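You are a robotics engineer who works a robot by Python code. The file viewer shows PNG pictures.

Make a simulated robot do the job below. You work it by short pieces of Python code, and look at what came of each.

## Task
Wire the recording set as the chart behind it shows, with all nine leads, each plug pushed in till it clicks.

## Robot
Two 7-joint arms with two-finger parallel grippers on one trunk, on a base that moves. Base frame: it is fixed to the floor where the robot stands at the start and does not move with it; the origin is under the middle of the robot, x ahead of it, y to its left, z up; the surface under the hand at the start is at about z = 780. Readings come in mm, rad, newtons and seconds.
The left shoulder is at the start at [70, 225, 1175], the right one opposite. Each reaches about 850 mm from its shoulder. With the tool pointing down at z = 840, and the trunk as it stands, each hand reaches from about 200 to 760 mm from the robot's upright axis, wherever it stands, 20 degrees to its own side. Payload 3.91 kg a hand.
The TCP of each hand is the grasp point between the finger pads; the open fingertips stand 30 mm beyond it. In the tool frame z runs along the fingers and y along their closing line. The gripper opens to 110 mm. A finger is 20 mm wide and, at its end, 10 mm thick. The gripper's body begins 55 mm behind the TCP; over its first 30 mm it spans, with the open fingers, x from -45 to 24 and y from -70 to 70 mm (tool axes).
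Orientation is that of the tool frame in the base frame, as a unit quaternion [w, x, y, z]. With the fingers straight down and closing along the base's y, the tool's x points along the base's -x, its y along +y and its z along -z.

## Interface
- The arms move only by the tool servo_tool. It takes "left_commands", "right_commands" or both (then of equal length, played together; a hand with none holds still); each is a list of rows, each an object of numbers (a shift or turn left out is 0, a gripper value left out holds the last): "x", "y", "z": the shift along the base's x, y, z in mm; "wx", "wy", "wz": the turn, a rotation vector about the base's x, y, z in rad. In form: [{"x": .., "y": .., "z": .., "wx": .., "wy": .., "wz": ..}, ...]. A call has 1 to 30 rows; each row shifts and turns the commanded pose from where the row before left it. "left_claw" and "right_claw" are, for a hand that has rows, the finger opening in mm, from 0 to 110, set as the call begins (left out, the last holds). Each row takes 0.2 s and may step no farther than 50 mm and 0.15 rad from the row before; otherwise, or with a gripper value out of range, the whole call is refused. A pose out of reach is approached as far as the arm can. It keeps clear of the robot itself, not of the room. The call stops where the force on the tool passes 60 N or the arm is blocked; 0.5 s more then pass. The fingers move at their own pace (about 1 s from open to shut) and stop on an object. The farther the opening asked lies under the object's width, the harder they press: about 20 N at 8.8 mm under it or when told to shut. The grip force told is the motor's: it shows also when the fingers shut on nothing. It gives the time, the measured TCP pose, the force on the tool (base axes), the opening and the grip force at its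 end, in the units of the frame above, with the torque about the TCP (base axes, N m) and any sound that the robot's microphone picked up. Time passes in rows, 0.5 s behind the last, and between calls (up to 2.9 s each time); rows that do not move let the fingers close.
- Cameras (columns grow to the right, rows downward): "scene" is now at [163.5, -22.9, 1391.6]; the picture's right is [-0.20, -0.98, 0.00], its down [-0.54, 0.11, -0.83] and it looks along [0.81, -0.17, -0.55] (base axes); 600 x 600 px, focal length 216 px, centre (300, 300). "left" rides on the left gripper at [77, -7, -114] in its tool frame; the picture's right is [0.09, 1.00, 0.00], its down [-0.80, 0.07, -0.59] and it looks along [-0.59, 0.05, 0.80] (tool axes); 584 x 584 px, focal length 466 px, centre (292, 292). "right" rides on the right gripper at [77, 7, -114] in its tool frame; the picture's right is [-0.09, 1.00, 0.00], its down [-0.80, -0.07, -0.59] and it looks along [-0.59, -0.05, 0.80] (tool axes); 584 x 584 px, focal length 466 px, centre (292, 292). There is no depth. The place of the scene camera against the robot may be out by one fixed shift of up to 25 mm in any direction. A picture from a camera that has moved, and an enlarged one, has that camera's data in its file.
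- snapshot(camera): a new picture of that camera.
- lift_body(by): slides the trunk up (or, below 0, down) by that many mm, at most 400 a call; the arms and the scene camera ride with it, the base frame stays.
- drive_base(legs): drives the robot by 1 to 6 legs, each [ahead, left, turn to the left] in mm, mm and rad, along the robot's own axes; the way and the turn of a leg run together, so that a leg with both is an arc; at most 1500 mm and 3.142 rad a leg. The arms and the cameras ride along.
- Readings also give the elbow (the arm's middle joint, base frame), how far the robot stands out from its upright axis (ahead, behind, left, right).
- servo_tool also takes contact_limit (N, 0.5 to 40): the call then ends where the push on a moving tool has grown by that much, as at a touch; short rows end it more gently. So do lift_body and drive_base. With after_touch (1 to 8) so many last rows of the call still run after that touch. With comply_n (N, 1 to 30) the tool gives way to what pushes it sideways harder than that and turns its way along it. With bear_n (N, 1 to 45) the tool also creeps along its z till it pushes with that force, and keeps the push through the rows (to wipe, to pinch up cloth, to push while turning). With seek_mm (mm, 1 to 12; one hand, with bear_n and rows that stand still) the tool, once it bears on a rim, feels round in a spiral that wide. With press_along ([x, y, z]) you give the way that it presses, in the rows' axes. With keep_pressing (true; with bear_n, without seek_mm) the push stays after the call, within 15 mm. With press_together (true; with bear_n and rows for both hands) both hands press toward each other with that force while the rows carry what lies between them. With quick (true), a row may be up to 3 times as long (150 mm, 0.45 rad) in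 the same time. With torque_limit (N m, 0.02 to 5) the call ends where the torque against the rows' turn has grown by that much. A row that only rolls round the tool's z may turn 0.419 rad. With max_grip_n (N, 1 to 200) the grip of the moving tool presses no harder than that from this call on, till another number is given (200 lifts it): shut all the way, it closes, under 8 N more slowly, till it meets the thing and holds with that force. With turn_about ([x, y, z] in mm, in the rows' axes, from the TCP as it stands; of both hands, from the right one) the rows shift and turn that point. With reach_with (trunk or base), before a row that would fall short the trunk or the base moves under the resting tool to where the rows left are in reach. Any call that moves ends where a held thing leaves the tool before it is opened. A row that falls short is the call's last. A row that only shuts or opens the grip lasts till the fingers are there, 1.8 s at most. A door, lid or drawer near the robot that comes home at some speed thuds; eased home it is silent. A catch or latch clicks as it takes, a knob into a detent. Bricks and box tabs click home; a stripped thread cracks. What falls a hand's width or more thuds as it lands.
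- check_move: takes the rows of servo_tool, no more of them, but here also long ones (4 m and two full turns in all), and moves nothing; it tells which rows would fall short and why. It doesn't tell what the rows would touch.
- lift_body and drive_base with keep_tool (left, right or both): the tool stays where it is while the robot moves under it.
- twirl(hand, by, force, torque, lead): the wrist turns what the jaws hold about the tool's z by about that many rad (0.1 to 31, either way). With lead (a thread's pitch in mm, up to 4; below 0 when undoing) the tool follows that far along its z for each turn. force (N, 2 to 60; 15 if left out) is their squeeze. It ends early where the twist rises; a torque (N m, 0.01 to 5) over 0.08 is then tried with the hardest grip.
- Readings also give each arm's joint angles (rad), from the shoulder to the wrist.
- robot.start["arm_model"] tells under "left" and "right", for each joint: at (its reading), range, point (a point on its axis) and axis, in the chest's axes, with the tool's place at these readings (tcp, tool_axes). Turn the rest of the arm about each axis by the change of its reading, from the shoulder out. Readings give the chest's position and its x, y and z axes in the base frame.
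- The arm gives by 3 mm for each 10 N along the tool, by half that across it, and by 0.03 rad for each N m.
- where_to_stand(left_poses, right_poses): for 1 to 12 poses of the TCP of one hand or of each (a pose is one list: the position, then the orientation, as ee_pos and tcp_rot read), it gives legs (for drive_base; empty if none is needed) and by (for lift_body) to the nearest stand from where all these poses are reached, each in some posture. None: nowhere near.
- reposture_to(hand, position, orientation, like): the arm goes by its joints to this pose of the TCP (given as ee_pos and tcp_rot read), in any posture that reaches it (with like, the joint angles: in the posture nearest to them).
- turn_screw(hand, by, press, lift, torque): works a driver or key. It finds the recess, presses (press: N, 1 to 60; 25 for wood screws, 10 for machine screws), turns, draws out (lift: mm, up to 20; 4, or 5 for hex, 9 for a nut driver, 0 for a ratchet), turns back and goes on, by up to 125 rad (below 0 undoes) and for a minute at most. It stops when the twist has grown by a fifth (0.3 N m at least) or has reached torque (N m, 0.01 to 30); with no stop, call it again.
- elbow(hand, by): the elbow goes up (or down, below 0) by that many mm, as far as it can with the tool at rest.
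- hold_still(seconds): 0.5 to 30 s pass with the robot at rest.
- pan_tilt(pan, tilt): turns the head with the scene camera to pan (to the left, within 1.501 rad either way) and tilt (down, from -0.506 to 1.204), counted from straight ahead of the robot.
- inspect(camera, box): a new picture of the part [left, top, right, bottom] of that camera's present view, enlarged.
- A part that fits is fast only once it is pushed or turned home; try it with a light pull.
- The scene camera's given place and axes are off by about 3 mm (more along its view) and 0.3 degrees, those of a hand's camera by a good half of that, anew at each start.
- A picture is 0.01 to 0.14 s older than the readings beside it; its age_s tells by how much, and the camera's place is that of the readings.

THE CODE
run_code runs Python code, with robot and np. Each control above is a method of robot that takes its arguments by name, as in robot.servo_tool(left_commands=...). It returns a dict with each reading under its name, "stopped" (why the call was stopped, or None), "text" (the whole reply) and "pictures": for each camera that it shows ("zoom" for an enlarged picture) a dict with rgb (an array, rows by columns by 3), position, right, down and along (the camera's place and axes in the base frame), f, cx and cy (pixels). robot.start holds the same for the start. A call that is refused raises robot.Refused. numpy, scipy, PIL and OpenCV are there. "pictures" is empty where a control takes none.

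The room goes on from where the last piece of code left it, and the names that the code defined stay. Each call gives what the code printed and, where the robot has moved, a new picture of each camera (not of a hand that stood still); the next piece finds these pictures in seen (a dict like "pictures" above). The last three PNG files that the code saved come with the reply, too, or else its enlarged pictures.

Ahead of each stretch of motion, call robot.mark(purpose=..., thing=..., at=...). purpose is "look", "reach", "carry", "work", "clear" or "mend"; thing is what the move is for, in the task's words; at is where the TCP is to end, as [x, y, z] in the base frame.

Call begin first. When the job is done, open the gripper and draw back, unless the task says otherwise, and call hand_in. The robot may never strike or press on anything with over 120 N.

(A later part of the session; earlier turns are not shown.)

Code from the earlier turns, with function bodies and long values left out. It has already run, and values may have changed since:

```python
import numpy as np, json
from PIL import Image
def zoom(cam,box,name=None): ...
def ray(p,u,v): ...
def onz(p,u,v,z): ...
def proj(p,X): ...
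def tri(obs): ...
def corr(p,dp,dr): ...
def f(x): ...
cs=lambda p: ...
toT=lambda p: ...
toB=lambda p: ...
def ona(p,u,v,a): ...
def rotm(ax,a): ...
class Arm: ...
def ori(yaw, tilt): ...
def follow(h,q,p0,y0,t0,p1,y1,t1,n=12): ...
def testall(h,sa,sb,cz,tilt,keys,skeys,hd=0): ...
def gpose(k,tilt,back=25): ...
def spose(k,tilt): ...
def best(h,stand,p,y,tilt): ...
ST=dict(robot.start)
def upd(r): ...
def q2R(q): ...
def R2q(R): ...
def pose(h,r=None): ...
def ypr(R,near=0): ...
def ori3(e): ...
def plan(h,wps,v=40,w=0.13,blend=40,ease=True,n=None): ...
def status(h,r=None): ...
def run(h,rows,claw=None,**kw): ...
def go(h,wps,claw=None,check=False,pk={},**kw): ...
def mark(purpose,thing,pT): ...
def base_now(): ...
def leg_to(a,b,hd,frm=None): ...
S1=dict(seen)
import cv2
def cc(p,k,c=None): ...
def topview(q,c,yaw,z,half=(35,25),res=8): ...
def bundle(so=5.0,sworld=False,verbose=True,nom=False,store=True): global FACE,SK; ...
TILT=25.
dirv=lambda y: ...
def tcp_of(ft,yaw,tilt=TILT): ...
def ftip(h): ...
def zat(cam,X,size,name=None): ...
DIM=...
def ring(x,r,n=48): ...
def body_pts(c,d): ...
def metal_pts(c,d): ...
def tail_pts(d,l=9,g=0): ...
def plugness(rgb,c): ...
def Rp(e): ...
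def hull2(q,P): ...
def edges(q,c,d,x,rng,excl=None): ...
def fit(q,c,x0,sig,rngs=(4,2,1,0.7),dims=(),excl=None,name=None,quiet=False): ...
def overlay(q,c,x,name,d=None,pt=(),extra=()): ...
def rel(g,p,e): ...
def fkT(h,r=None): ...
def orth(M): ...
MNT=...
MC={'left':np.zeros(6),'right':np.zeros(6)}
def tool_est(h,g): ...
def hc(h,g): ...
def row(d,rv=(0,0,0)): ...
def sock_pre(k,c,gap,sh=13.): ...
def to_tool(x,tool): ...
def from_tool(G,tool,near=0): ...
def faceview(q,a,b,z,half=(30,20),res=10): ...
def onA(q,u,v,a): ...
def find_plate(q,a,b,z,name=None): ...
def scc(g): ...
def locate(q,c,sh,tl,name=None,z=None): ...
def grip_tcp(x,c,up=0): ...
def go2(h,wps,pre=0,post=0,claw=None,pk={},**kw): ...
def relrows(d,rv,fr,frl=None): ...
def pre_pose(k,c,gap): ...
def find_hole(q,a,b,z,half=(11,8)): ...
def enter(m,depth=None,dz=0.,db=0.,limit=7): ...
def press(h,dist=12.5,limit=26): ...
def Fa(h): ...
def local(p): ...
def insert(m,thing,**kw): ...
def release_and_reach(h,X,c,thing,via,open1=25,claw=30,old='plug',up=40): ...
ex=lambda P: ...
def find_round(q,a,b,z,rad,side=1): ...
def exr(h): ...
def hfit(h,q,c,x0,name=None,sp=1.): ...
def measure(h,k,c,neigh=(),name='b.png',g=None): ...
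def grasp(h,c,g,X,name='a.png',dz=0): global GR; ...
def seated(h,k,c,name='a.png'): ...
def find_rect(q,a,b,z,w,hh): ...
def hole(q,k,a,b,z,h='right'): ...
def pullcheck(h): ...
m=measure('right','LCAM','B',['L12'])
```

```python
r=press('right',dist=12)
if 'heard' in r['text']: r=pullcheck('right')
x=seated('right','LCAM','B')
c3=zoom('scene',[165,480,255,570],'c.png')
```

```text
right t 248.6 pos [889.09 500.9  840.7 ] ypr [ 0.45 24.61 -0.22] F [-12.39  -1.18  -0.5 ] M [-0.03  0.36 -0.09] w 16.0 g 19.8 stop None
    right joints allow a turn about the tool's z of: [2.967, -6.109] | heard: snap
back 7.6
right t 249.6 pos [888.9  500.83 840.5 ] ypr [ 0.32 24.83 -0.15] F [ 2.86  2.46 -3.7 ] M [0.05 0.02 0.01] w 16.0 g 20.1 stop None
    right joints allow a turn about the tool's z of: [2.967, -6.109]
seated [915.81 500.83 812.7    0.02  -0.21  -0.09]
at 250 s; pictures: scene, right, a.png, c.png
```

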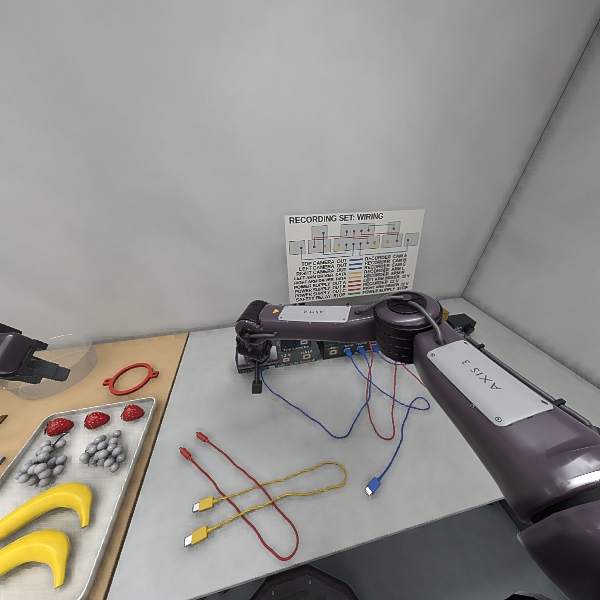

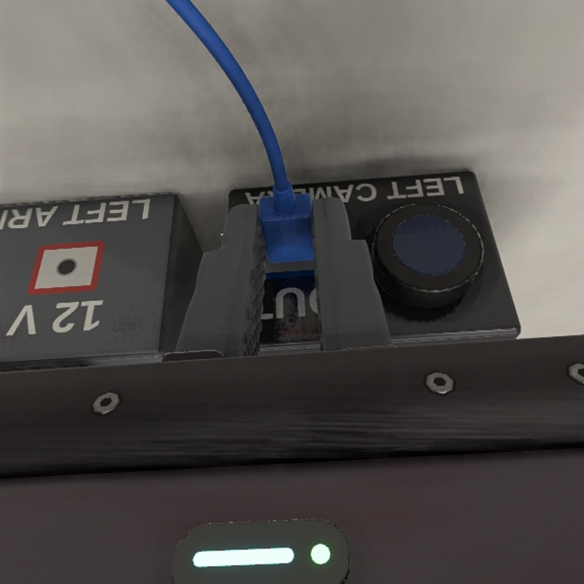

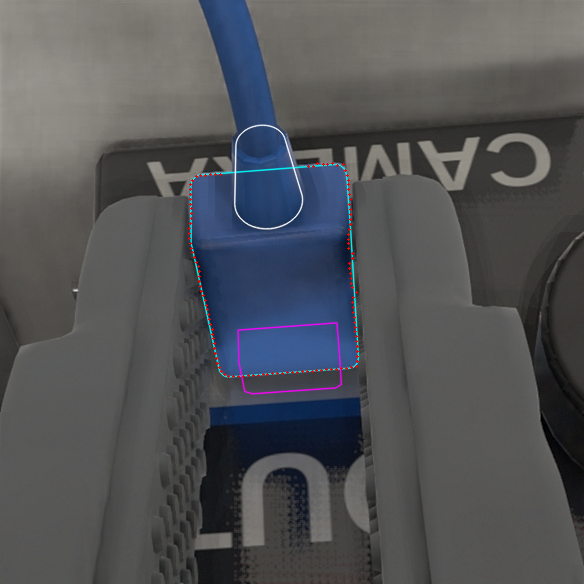

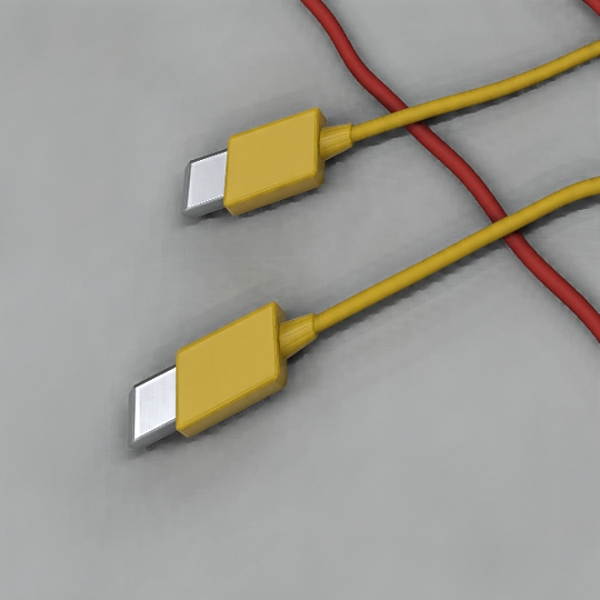

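```python
X=locate(scc(c3),'Y',(178,398),(318,322),'b.png')
pre=grip_tcp(X,'Y',40)
g,X=release_and_reach('right',X,'Y','left yellow lead, first plug',[([720,550,920],(42,TILT)),(pre+[30,-15,35],(X[3]-12,TILT))],open1=25,claw=29,old='middle blue lead, second plug')
print(ST['right_joint angles'],toT(ST['right_elbow']))
```

```text
fit Y [552.4  650.76 785.8  100.45   0.     0.  ] n 124 med res 0.188
17 every row is in reach
right t 251.0 pos [888.69 499.6  840.9 ] ypr [ 0.34 24.85 -0.27] F [-0.41  0.28  0.  ] M [-0.02 -0.03  0.03] w 25.0 g 0.0 stop None
    right joints allow a turn about the tool's z of: [2.967, -6.109]
right t 255.5 pos [556.39 627.35 854.  ] ypr [100.36  25.37   0.26] F [-0.35  0.72 -0.1 ] M [-0.01 -0.01 -0.03] w 29.0 g 0.1 stop None
    right joints allow a turn about the tool's z of: [1.571, -4.014]
fit Y [555.18 650.78 785.94 100.56   0.     0.  ] n 126 med res 0.049
[1.559, 0.133, -1.847, 1.974, -0.871, -0.143, 1.593] [ 644.27  246.27 1167.  ]
at 255 s; pictures: scene, right, b.png, a.png
```

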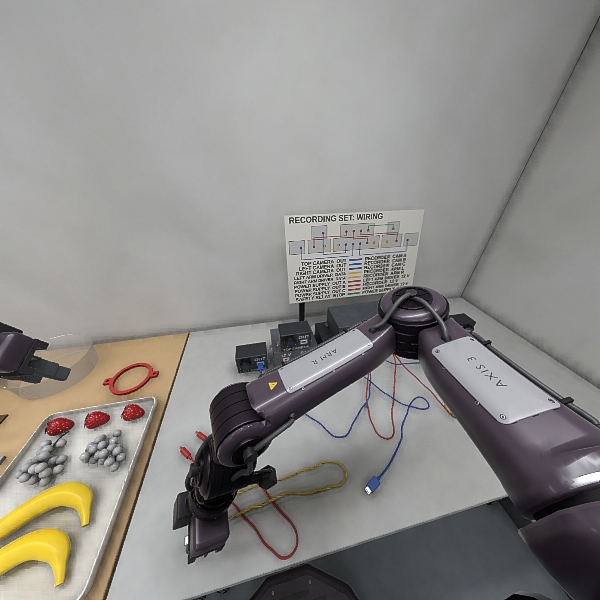

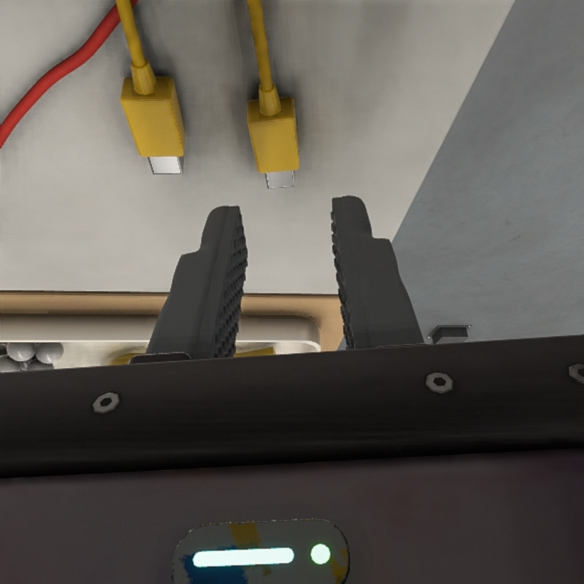

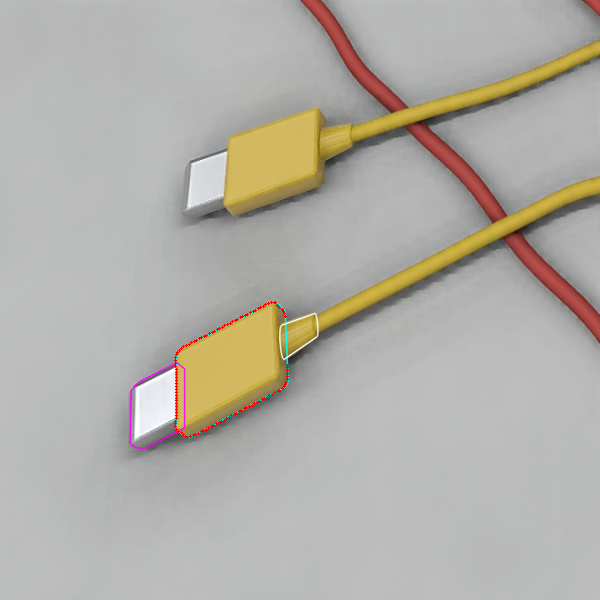

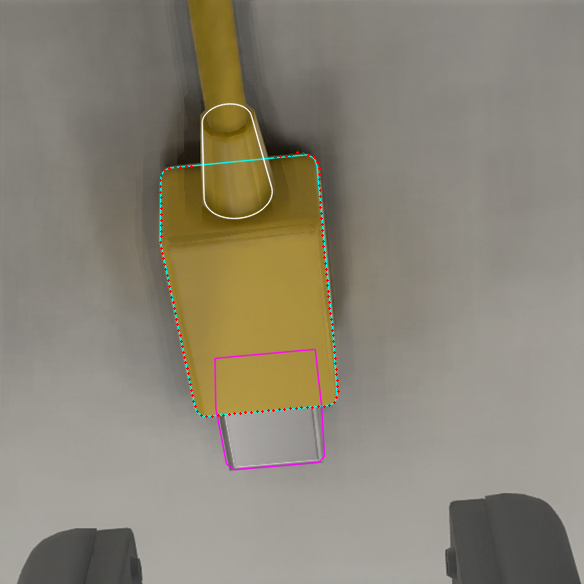

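```python
q=hc('left',dict(S1['left'])) if False else None
gs=zoom('scene',[150,440,290,580])
qs=scc(gs);p,R=g['tool'];im=np.ascontiguousarray((255*(gs['rgb']/255.)**.6).astype(np.uint8))
for y in(-60,60):
    P=np.array([[-45,y,-55],[24,y,-55],[24,y,-85],[-45,y,-85]])@R.T+p
    cv2.polylines(im,[np.round(proj(qs,P)).astype(np.int32)],True,(0,255,0),1)
Image.fromarray(im).save('a.png')
gl=zoom('scene',[225,310,325,390],'b.png')
ql=scc(gl)
im=np.ascontiguousarray((255*(gl['rgb']/255.)**.6).astype(np.uint8));an=np.linspace(0,2*np.pi,30)
for d_,col in((0,(255,255,0)),(15,(0,255,0))):
    for b_,z_ in((547,815),(402,885)):
        cv2.polylines(im,[np.round(proj(ql,np.stack([0*an+912.5-d_,b_+18*np.cos(an),z_+18*np.sin(an)],1))).astype(np.int32)],True,col,1)
Image.fromarray(im).save('b.png')
# lens in the hand picture taken while the left camera's plug was seated
pq=dict(position=np.array([888.9,500.83,840.5])+ori3([.32,24.83,-.15])@(MNT['right'][0]+MC['right'][:3]),f=465.9,cx=292,cy=292)
pq['right'],pq['down'],pq['along']=(ori3([.32,24.83,-.15])@MNT['right'][1]).T
print(onz(pq,428,245,814),onA(pq,374,250,900),onA(pq,482,240,900))
```

```text
[917.18 551.58 814.  ] [900.   528.88 825.77] [900.   564.11 824.87]
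at 255 s; pictures: a.png, b.png
```

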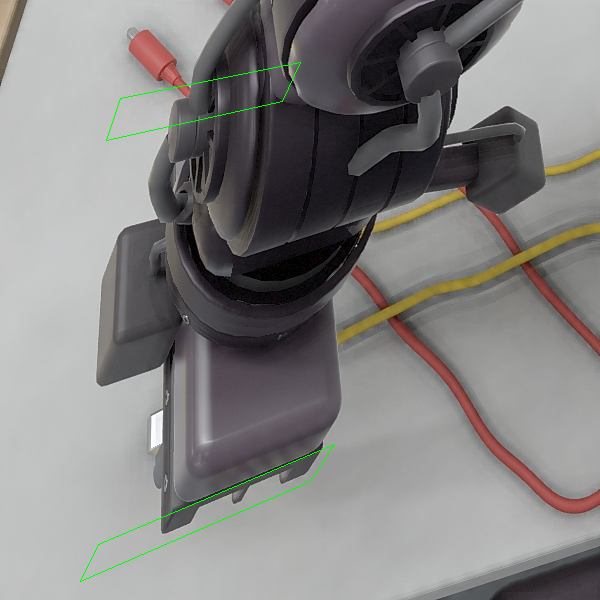

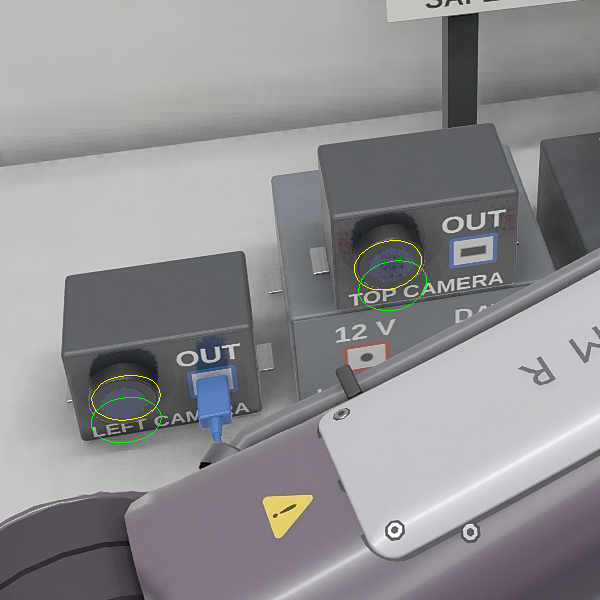

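```python
def ontool(q,u,v,i,val):
    o,d=ray(q,u,v);o=(o-p)@R;d=d@R;return o+d*(val-o[i])/d[i]
for uv in[(97,383),(103,258),(114,343),(122,228)]:print(uv,ontool(qs,*uv,0,-45))
print('rail',ontool(qs,162,532,0,-24),ontool(qs,162,532,2,-55),ontool(qs,320,470,2,-55))
```

```text
(97, 383) [-45.    18.17 -66.57]
(103, 258) [-45.   -17.14 -64.22]
(114, 343) [-45.    18.85 -97.45]
(122, 228) [ -45.     -9.82 -103.  ]
rail [-24.    58.91 -64.18] [-22.33  57.   -55.  ] [ 27.59  58.38 -55.  ]
at 255 s; pictures: none, as the robot has not moved
```

```python
x=grasp('right','Y',g,X,dz=0.2)
pre,e=pre_pose('LDATA','Y',19);pre[1]+=1;print(pre,e)
p=pose('right')[0]
wps=[(p+[10,-15,90],(95,TILT)),([660,480,965],(50,TILT)),([785,365,920],(8,TILT)),(pre+[-22,0,25],(0,TILT)),(pre,e)]
r=go('right',wps,check=True)
if 'every row' in r['text'] and 15<ST['right_width']<17.5:
    mark('carry','left yellow lead, plug to LEFT ARM DRIVER DATA',pre+[31,0,0])
    r=go2('right',wps)
    m=measure('right','LDATA','Y',['L12','ARML'])
```

```text
descend [  3.96  -1.78 -41.99] [-0.37 -0.21  0.1 ]
right t 256.7 pos [559.8  623.86 810.4 ] ypr [100.51  24.74   0.01] F [ 0.8  -0.78  2.4 ] M [-0.03  0.01  0.04] w 29.0 g 0.0 stop None
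    right joints allow a turn about the tool's z of: [1.745, -3.316]
right t 257.7 pos [559.83 623.77 810.4 ] ypr [100.43  24.56   0.02] F [ 0.95 -0.62  1.4 ] M [-0.01 -0.01 -0.03] w 16.3 g 20.3 stop None
    right joints allow a turn about the tool's z of: [1.745, -3.316]
in grip [555.08 649.98 785.09 100.36   0.31  -0.01] expected [555.03 649.33 783.63 100.46  -0.4   -0.03]
shoulder from tip centre [14.14 -0.15  1.87] tip centre z 783.2
[855.01 347.13 840.56] [ 0.1  24.29 -0.02]
19 every row is in reach
right t 261.9 pos [854.06 346.95 840.9 ] ypr [ 0.32 24.72 -0.17] F [ 0.13 -0.06 -0.2 ] M [ 0.01  0.03 -0.05] w 16.3 g 20.4 stop None
    right joints allow a turn about the tool's z of: [0.524, -5.76]
plug [880.22 346.43 815.36   0.23   0.94  -0.21] from grip [880.37 346.4  815.08   0.2    0.37  -0.2 ]
hole [346.3  814.54  13.     8.92]
L12 [416.12 814.58   6.53   6.53] face at 912.95
ARML [251.39 814.54  13.     9.  ] face at 912.66
socket [912.71 346.29 814.43] socket - tip [20.49 -0.19 -1.13]
at 262 s; pictures: scene, right, a.png, b.png
```

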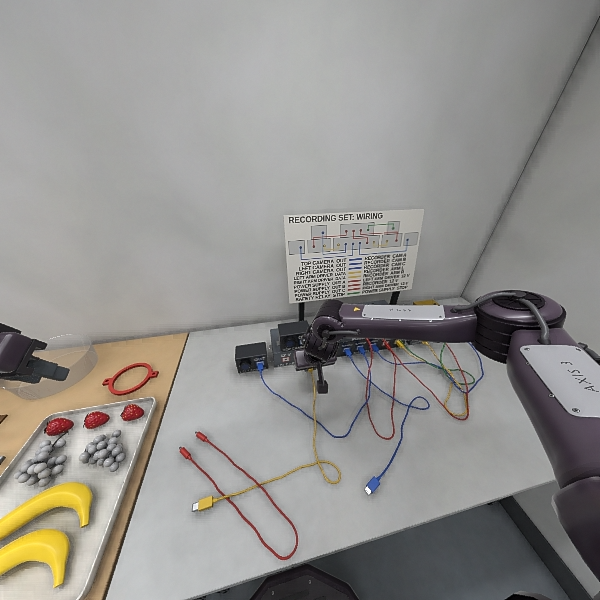

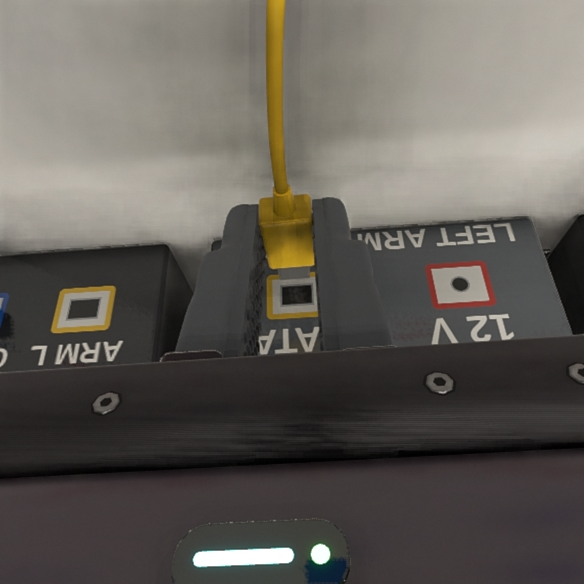

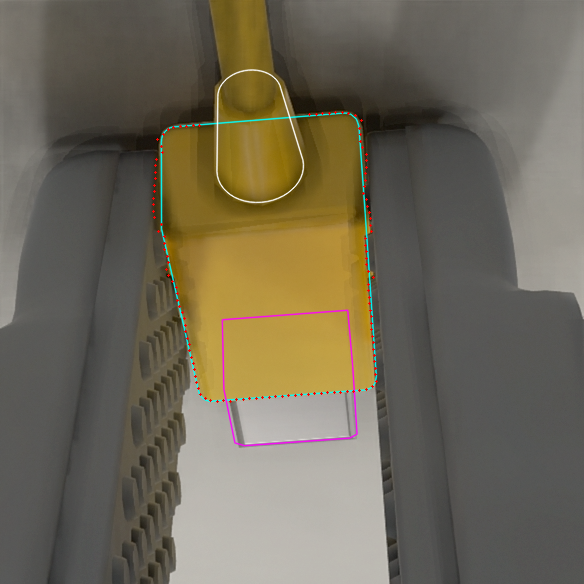

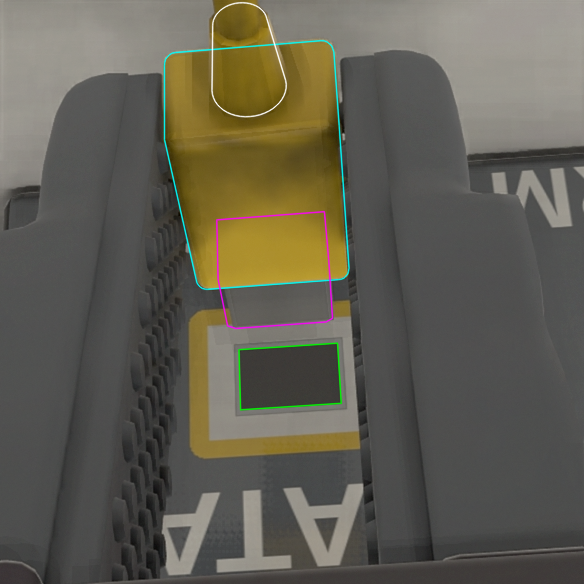

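```python
x=insert(m,'left yellow lead, plug into LEFT ARM DRIVER DATA',dz=-0.1)
c3=zoom('scene',[165,410,265,510],'c.png')
```

```text
right t 264.1 pos [882.56 346.46 841.3 ] ypr [-0.16 23.76  0.01] F [-3.53 -2.05  1.5 ] M [-0.06  0.05 -0.09] w 16.3 g 20.3 stop None
    right joints allow a turn about the tool's z of: [0.698, -5.76]
right t 265.9 pos [890.08 346.71 839.9 ] ypr [-0.08 23.44 -0.3 ] F [-16.87  -2.6    2.8 ] M [-0.11  0.23 -0.07] w 15.8 g 19.4 stop None
    right joints allow a turn about the tool's z of: [0.698, -5.76] | heard: snap
back 9.7
right t 267.0 pos [889.8  346.61 839.5 ] ypr [-0.2  24.22  0.1 ] F [ 5.02 -2.62 -3.3 ] M [-0.11 -0.04 -0.1 ] w 15.8 g 19.7 stop None
    right joints allow a turn about the tool's z of: [0.698, -5.76]
seated [915.44 346.59 814.56  -0.31   0.23   0.09]
at 267 s; pictures: scene, right, a.png, c.png
```

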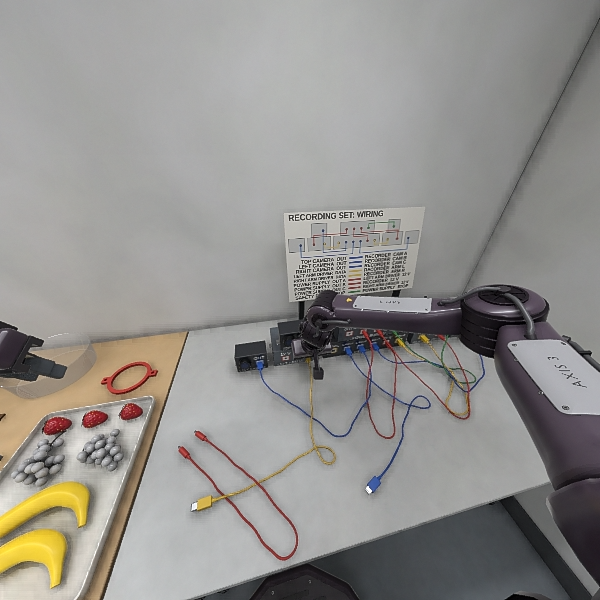

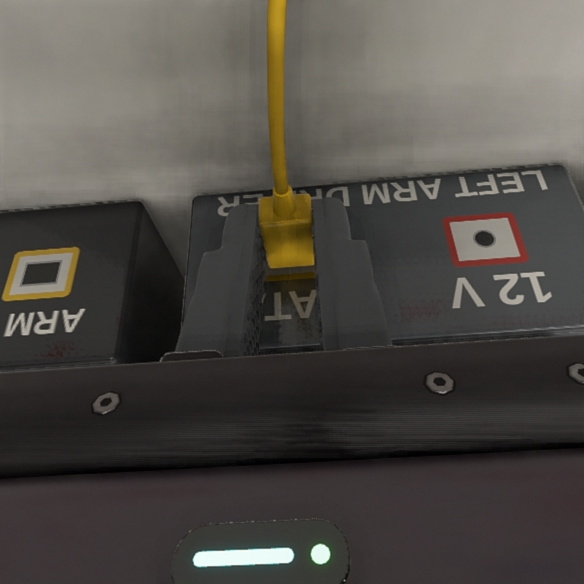

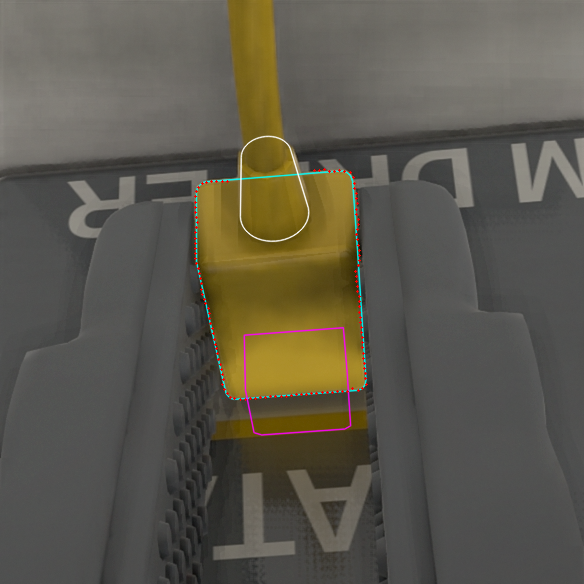

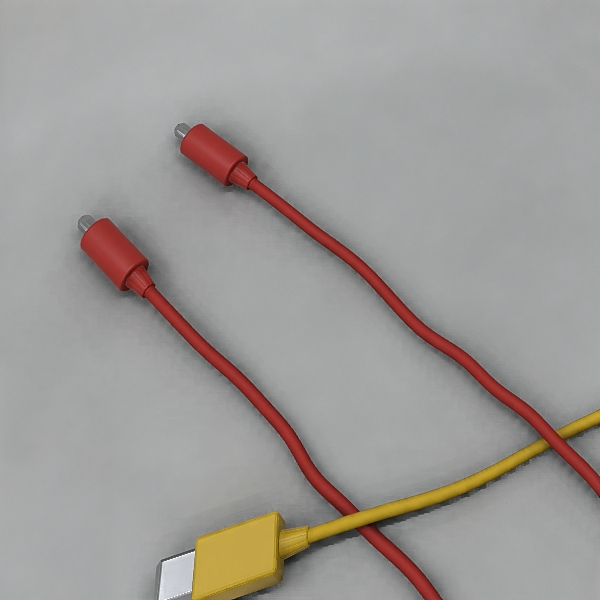

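```python
X=locate(scc(c3),'R',(192,140),(252,183),'b.png')
pre=grip_tcp(X,'R',40)
g,X=release_and_reach('right',X,'R','far left red lead, first plug',[([785,470,920],(22,TILT)),(pre+[10,-45,30],(X[3]-5,TILT))],open1=26,claw=26,old='left yellow lead, first plug')
print(ST['right_joint angles'],toT(ST['right_elbow']))
```

```text
fit R [743.61 671.71 786.07  49.61  -0.     0.  ] n 120 med res 0.361
13 every row is in reach
right t 268.6 pos [889.67 346.67 839.9 ] ypr [-0.29 24.02 -0.04] F [-0.06 -0.76  0.6 ] M [-0.01  0.02 -0.03] w 26.0 g 0.1 stop None
    right joints allow a turn about the tool's z of: [0.698, -5.76]
right t 271.8 pos [723.33 651.31 853.2 ] ypr [49.73 24.7   0.14] F [-0.03 -0.22 -0.1 ] M [ 0.01 -0.03 -0.02] w 26.0 g 0.0 stop None
    right joints allow a turn about the tool's z of: [1.222, -2.793]
fit R [744.83 670.34 786.04  49.59  -0.     0.  ] n 120 med res 0.009
[1.557, -0.003, -1.815, 1.541, -0.979, -0.274, 2.204] [ 643.86  288.51 1169.4 ]
at 272 s; pictures: scene, right, b.png, a.png
```

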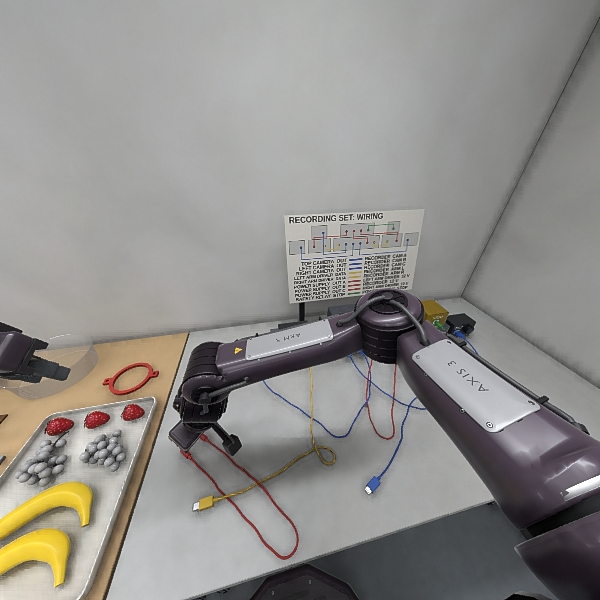

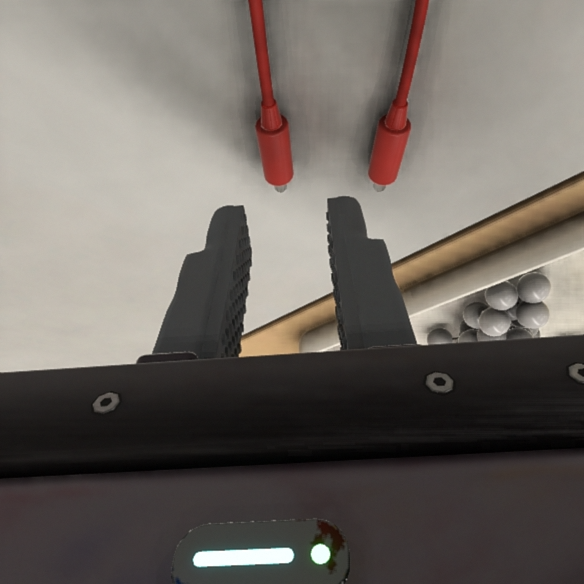

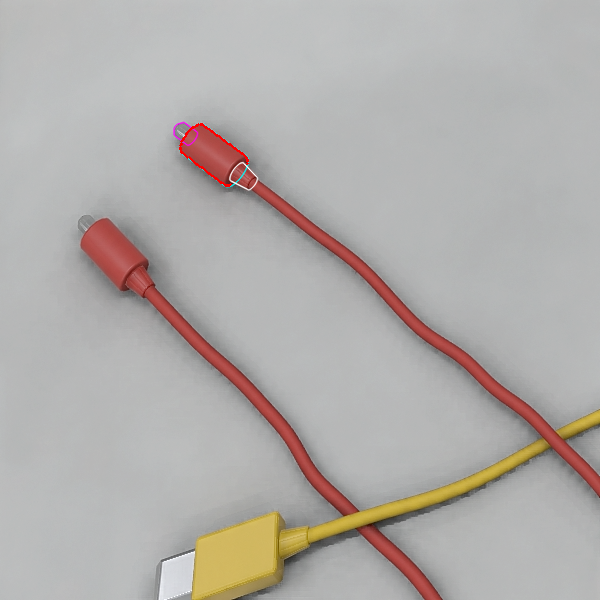

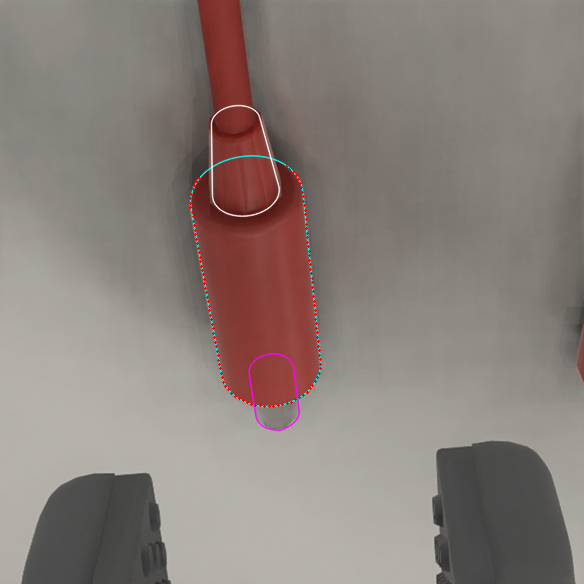

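```python
x=grasp('right','R',g,X,dz=0.)
pre,e=pre_pose('L12','R',20);pre[1]+=1.2;print(pre,e)
p=pose('right')[0]
wps=[(p+[0,-12,60],(46,TILT)),([775,510,900],(12,TILT)),(pre+[-25,12,25],(0,TILT)),(pre,e)]
r=go('right',wps,check=True)
if 'every row' in r['text'] and 9<ST['right_width']<13:
    mark('carry','far left red lead, plug to LEFT ARM DRIVER 12 V',pre+[30,0,0])
    r=go2('right',wps,pk=dict(v=34))
    m=measure('right','L12','R',[])
```

```text
descend [  4.19  -0.74 -40.54] [ 0.12 -0.32 -0.26]
right t 273.1 pos [726.96 651.5  811.3 ] ypr [49.83 25.29 -0.04] F [0.34 0.54 0.4 ] M [-0.01 -0.    0.04] w 26.0 g 0.1 stop None
    right joints allow a turn about the tool's z of: [1.92, -2.269]
right t 274.1 pos [726.8  651.66 811.4 ] ypr [49.83 25.29 -0.04] F [-0.45  0.69  0.  ] M [-0.04 -0.01  0.  ] w 11.0 g 20.0 stop None
    right joints allow a turn about the tool's z of: [1.92, -2.269]
in grip [743.65 671.5  786.77  49.8    0.41  -0.03] expected [743.55 671.58 785.85  49.86   0.27  -0.03]
shoulder from tip centre [13.5  -0.11  1.96] tip centre z 784.8
[856.88 417.3  840.36] [ 0.06 24.85  0.  ]
12 every row is in reach
right t 277.2 pos [858.78 416.53 841.  ] ypr [ 0.42 24.7  -0.08] F [-0.73  0.59 -0.3 ] M [0. 0. 0.] w 11.0 g 19.7 stop None
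    right joints allow a turn about the tool's z of: [0.524, -6.109]
plug [883.83 416.29 816.34   0.03   0.18  -0.03] from grip [884.07 416.37 815.98   0.27  -0.15  -0.03]
hole [416.57 815.88   6.47   6.47]
socket [912.5  416.57 815.88] socket - tip [19.17  0.27 -0.49]
at 277 s; pictures: scene, right, a.png, b.png
```

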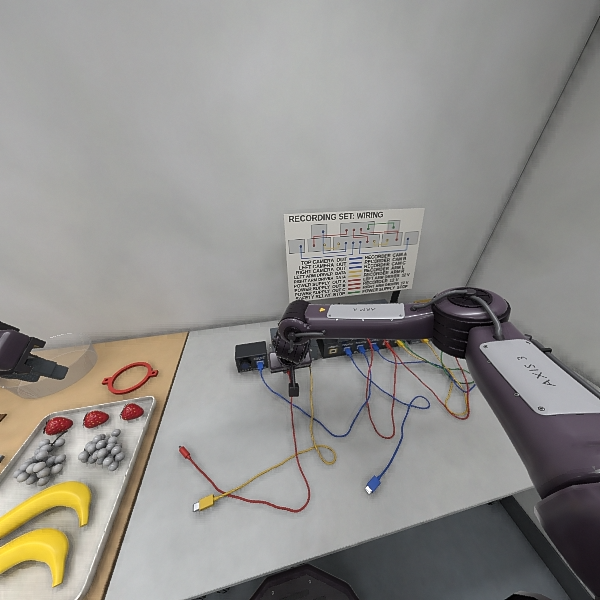

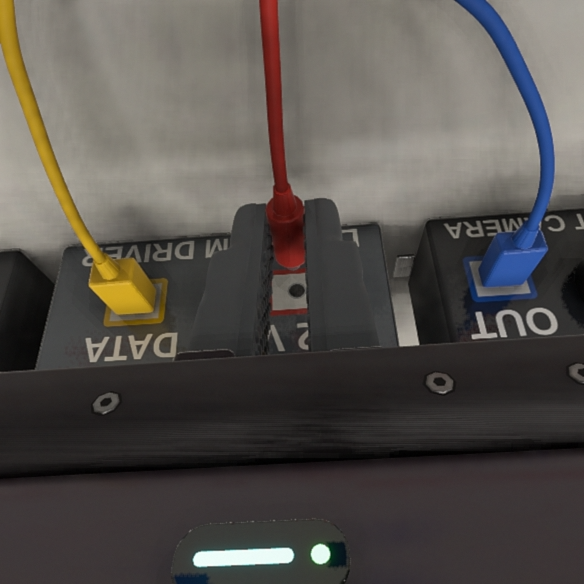

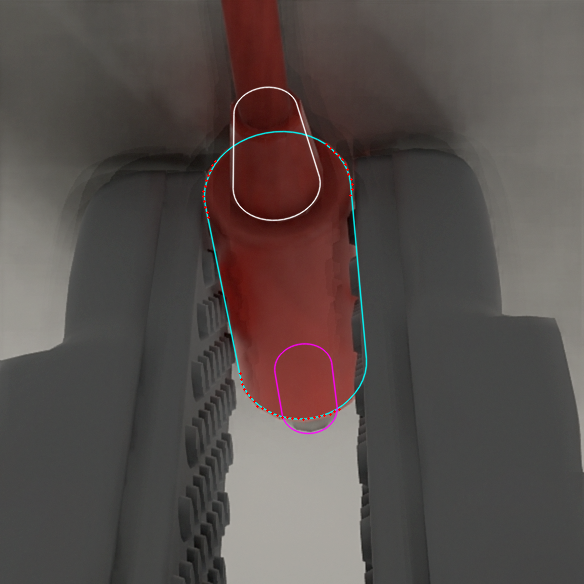

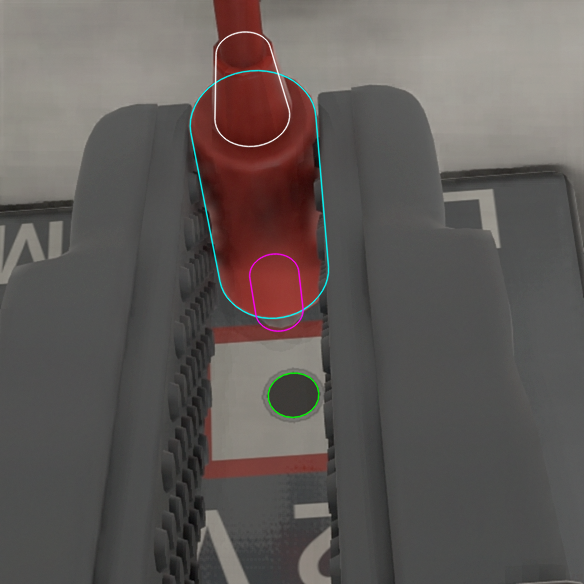

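```python
def insert2(m,thing,extra=1.5,**kw):
    h=m['h'];c=m['c'];mark('work',thing,m['g']['tool'][0]+m['S']-m['x'][:3])
    r=enter(m,depth=DIM[c]['ml']-4.5+extra,limit=8,**kw)
    x=seated(h,m['k'],c)
    if r['stopped'] or Fa(h)<-7.5: print('not pressed');return x
    r=press(h,dist=12.5-extra*.8)
    if 'heard' in r['text']: r=pullcheck(h)
    return seated(h,m['k'],c)
x=insert2(m,'far left red lead, plug into LEFT ARM DRIVER 12 V',extra=0.8,dz=0.,db=-0.6)
c3=zoom('scene',[165,455,255,545],'c.png')
```

```text
right t 279.1 pos [882.06 416.15 840.3 ] ypr [-0.22 24.51 -0.32] F [-2.26 -1.73 -0.9 ] M [-0.04  0.12 -0.05] w 11.0 g 20.4 stop None
    right joints allow a turn about the tool's z of: [3.665, -5.934]
seated [907.37 415.38 814.41  -0.57  -0.58  -0.33]
right t 281.0 pos [888.22 416.36 839.5 ] ypr [-0.32 25.05  0.03] F [-13.57  -2.96  -0.6 ] M [ 0.01 -0.04 -0.12] w 11.0 g 20.4 stop None
    right joints allow a turn about the tool's z of: [3.491, -5.934] | heard: snap
back 8.2
right t 282.0 pos [888.28 416.49 839.7 ] ypr [-0.31 25.1  -0.09] F [ 2.86 -1.56 -3.3 ] M [-0.04 -0.01 -0.07] w 11.0 g 20.3 stop None
    right joints allow a turn about the tool's z of: [3.665, -5.934]
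seated [914.12 416.7  814.6   -0.61  -0.14  -0.15]
at 282 s; pictures: scene, right, a.png, c.png
```

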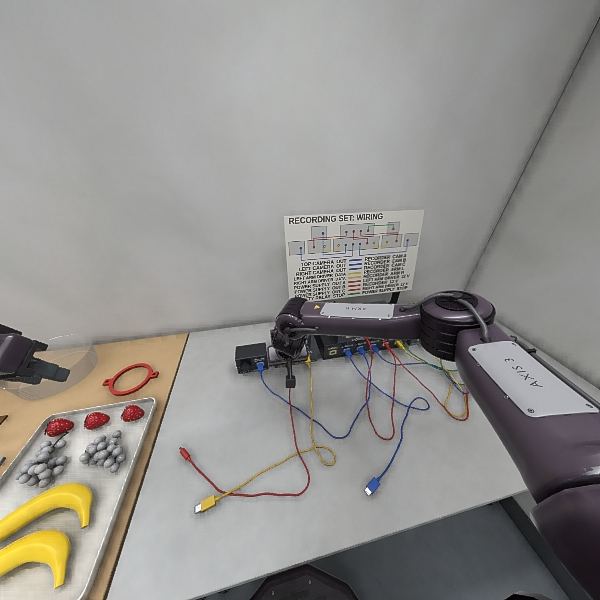

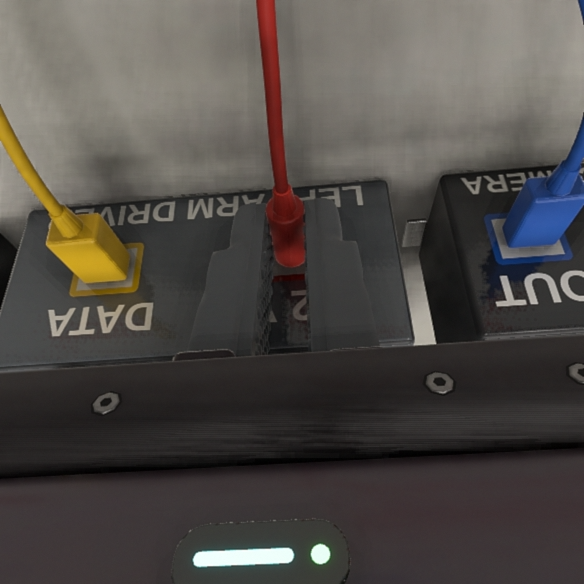

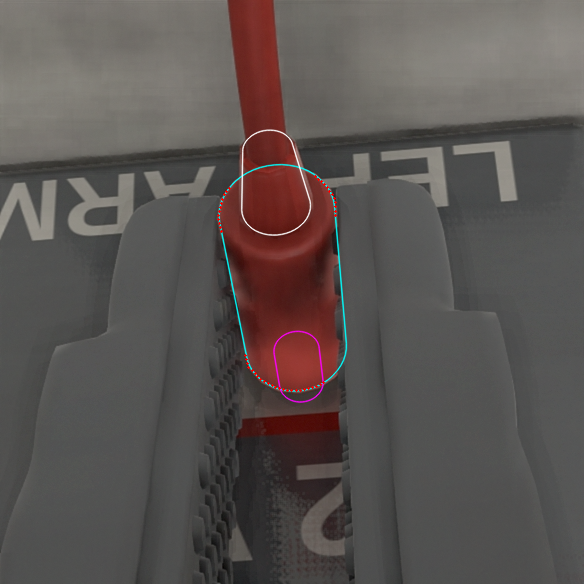

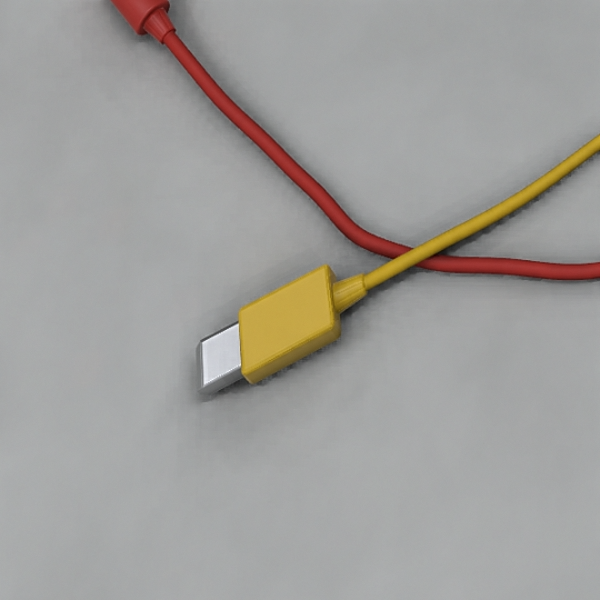

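```python
X=locate(scc(c3),'Y',(242,345),(367,282),'b.png')
pre=grip_tcp(X,'Y',40)
g,X=release_and_reach('right',X,'Y','left yellow lead, second plug',[([735,500,920],(42,TILT)),(pre+[30,-20,35],(X[3]-12,TILT))],open1=28,claw=28,old='far left red lead, first plug')
```

```text
fit Y [596.   640.24 785.8  102.65   0.     0.  ] n 126 med res 0.14
18 every row is in reach
right t 283.6 pos [888.06 416.83 839.9 ] ypr [-0.4  25.   -0.21] F [-0.28 -0.73  0.1 ] M [-0.03  0.01 -0.04] w 28.1 g 0.0 stop None
    right joints allow a turn about the tool's z of: [3.491, -5.934]
right t 287.6 pos [601.75 614.65 853.3 ] ypr [102.51  24.83   0.74] F [ 0.44 -0.06  0.1 ] M [-0.    0.03 -0.02] w 28.1 g 0.0 stop None
    right joints allow a turn about the tool's z of: [1.745, -4.363]
fit Y [599.04 639.33 786.2  102.78   0.     0.  ] n 125 med res 0.045
at 288 s; pictures: scene, right, b.png, a.png
```

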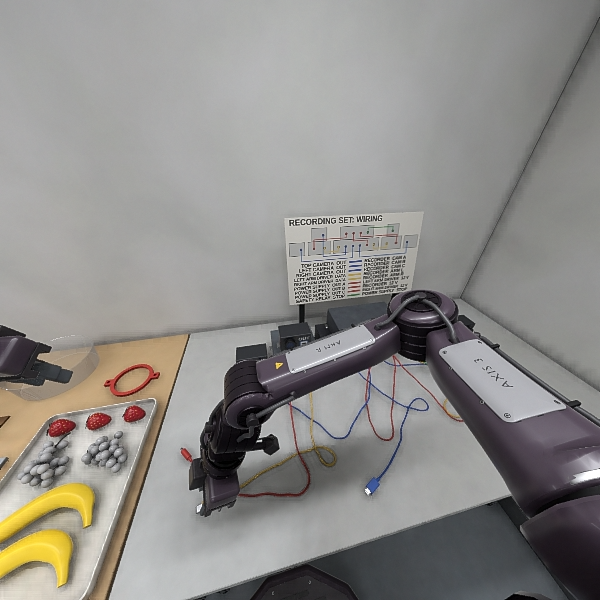

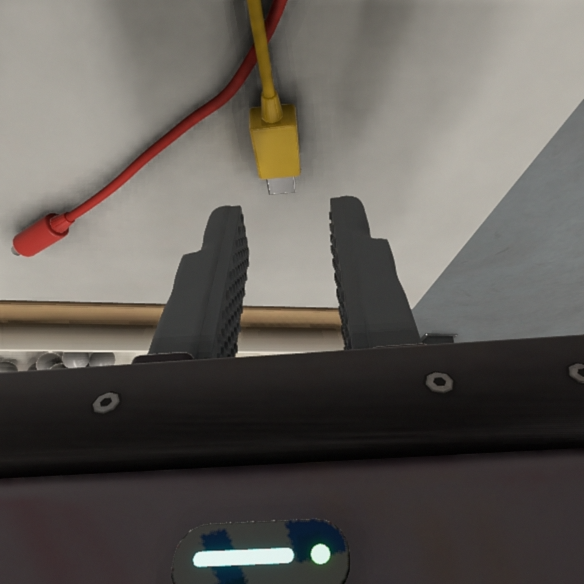

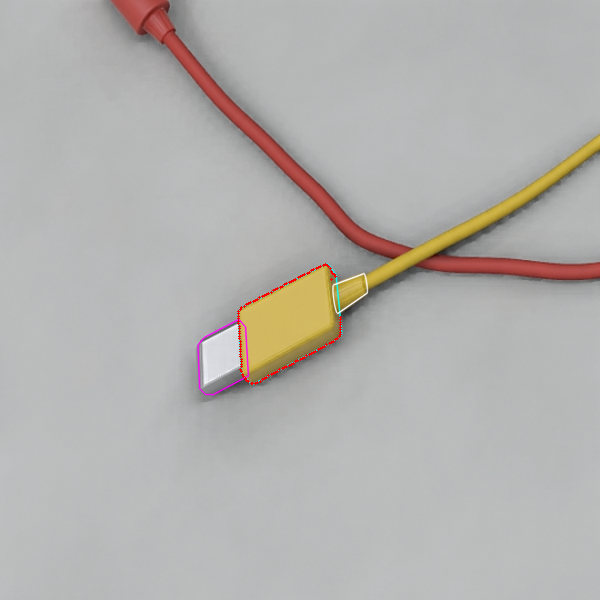

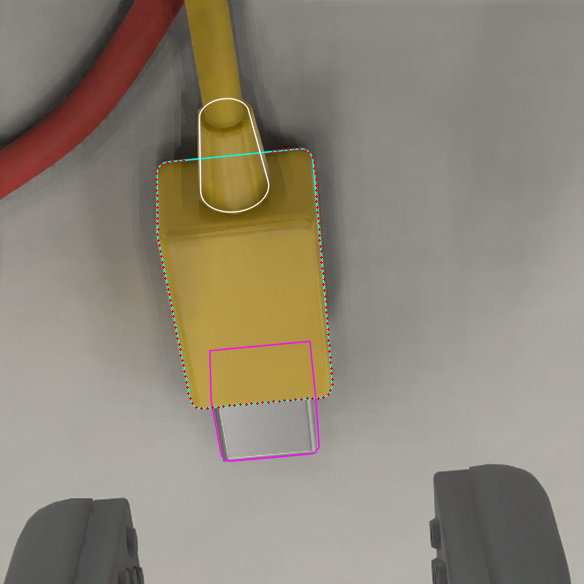

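```python
BACK=13.0
x=grasp('right','Y',g,X,dz=0.1)
BACK=13.5
pre,e=pre_pose('ARML','Y',19);pre[1]+=1;print(pre,e)
p=pose('right')[0]
wps=[(p+[5,-20,80],(96,TILT)),([655,440,945],(50,TILT)),([765,280,915],(8,TILT)),(pre+[-25,3,25],(0,TILT)),(pre,e)]
r=go('right',wps,check=True)
if 'every row' in r['text'] and 15<ST['right_width']<17.5:
    mark('carry','left yellow lead, plug to RECORDER ARM L',pre+[31,0,0])
    r=go2('right',wps,pk=dict(v=34))
    m=measure('right','ARML','Y',[])
```

```text
descend [  2.67  -0.45 -40.37] [ 0.3  -0.61 -0.08]
right t 288.9 pos [603.73 615.97 812.4 ] ypr [102.84  25.02   0.02] F [ 0.   -0.32  0.5 ] M [-0.02  0.    0.03] w 28.1 g 0.1 stop None
    right joints allow a turn about the tool's z of: [1.92, -4.014]
right t 290.1 pos [603.76 616.19 811.9 ] ypr [103.03  24.79  -0.45] F [-0.28 -0.1   0.5 ] M [ 0.01  0.   -0.03] w 15.8 g 20.0 stop None
    right joints allow a turn about the tool's z of: [1.92, -4.014]
in grip [598.38 640.68 786.47 102.58   0.37  -0.38] expected [598.18 640.75 785.52 102.86  -0.22  -0.38]
shoulder from tip centre [12.89 -0.12  1.49] tip centre z 785.0
[856.2  252.07 840.91] [ 0.28 24.41 -0.  ]
19 every row is in reach
right t 295.1 pos [856.21 250.55 842.3 ] ypr [ 0.05 24.69  0.  ] F [0.72 0.35 0.5 ] M [-0.04 -0.01 -0.01] w 16.1 g 19.7 stop None
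    right joints allow a turn about the tool's z of: [0.873, -5.585]
plug [881.41 250.72 816.93  -0.     0.56   0.03] from grip [881.42 250.71 816.74  -0.12   0.3    0.06]
hole [250.56 815.63  12.92   9.  ]
socket [912.5  250.56 815.63] socket - tip [19.09 -0.16 -1.42]
at 295 s; pictures: scene, right, a.png, b.png
```

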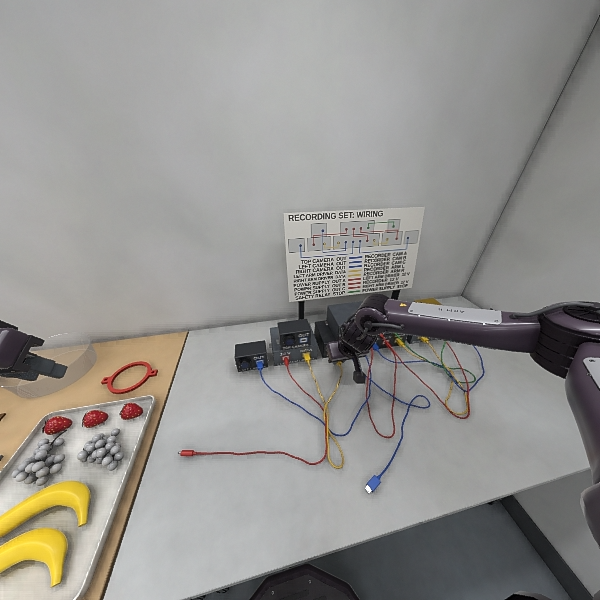

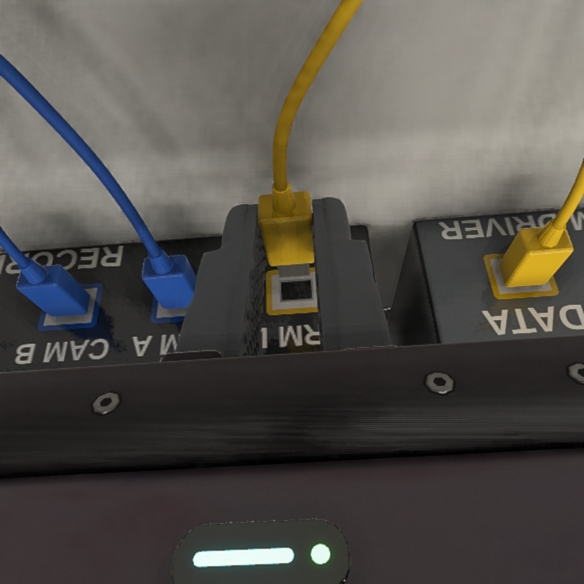

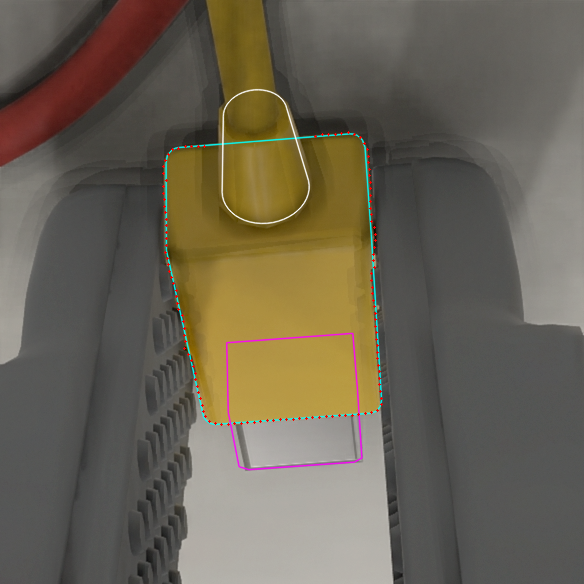

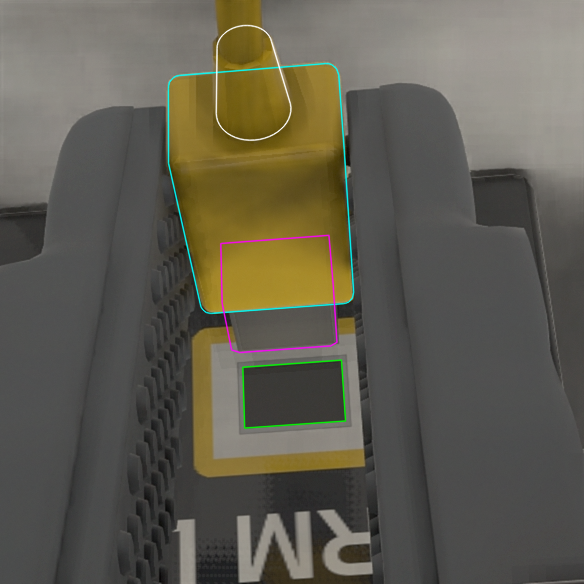

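```python
x=insert2(m,'left yellow lead, plug into RECORDER ARM L',extra=0,dz=-0.2,db=-0.2)
c3=zoom('scene',[335,445,415,525],'c.png')
```

```text
right t 297.5 pos [880.52 250.84 840.2 ] ypr [ 0.05 23.97  0.12] F [-4.02 -0.    1.  ] M [-0.    0.13 -0.04] w 16.1 g 19.9 stop None
    right joints allow a turn about the tool's z of: [0.873, -5.585]
seated [905.87 250.51 814.46   0.18  -0.46   0.12]
right t 299.4 pos [889.06 251.23 839.5 ] ypr [ 0.64 24.06  0.13] F [-13.35   0.4    2.4 ] M [ 0.    0.21 -0.01] w 16.1 g 19.7 stop None
    right joints allow a turn about the tool's z of: [0.873, -5.585] | heard: snap
back 8.1
right t 300.6 pos [888.83 251.57 839.2 ] ypr [ 0.15 24.68  0.1 ] F [ 2.97 -0.04 -1.  ] M [-0.   -0.02  0.03] w 15.9 g 20.4 stop None
    right joints allow a turn about the tool's z of: [0.873, -5.585]
seated [913.87 251.05 814.74  -0.25   1.54   0.08]
at 301 s; pictures: scene, right, a.png, c.png
```

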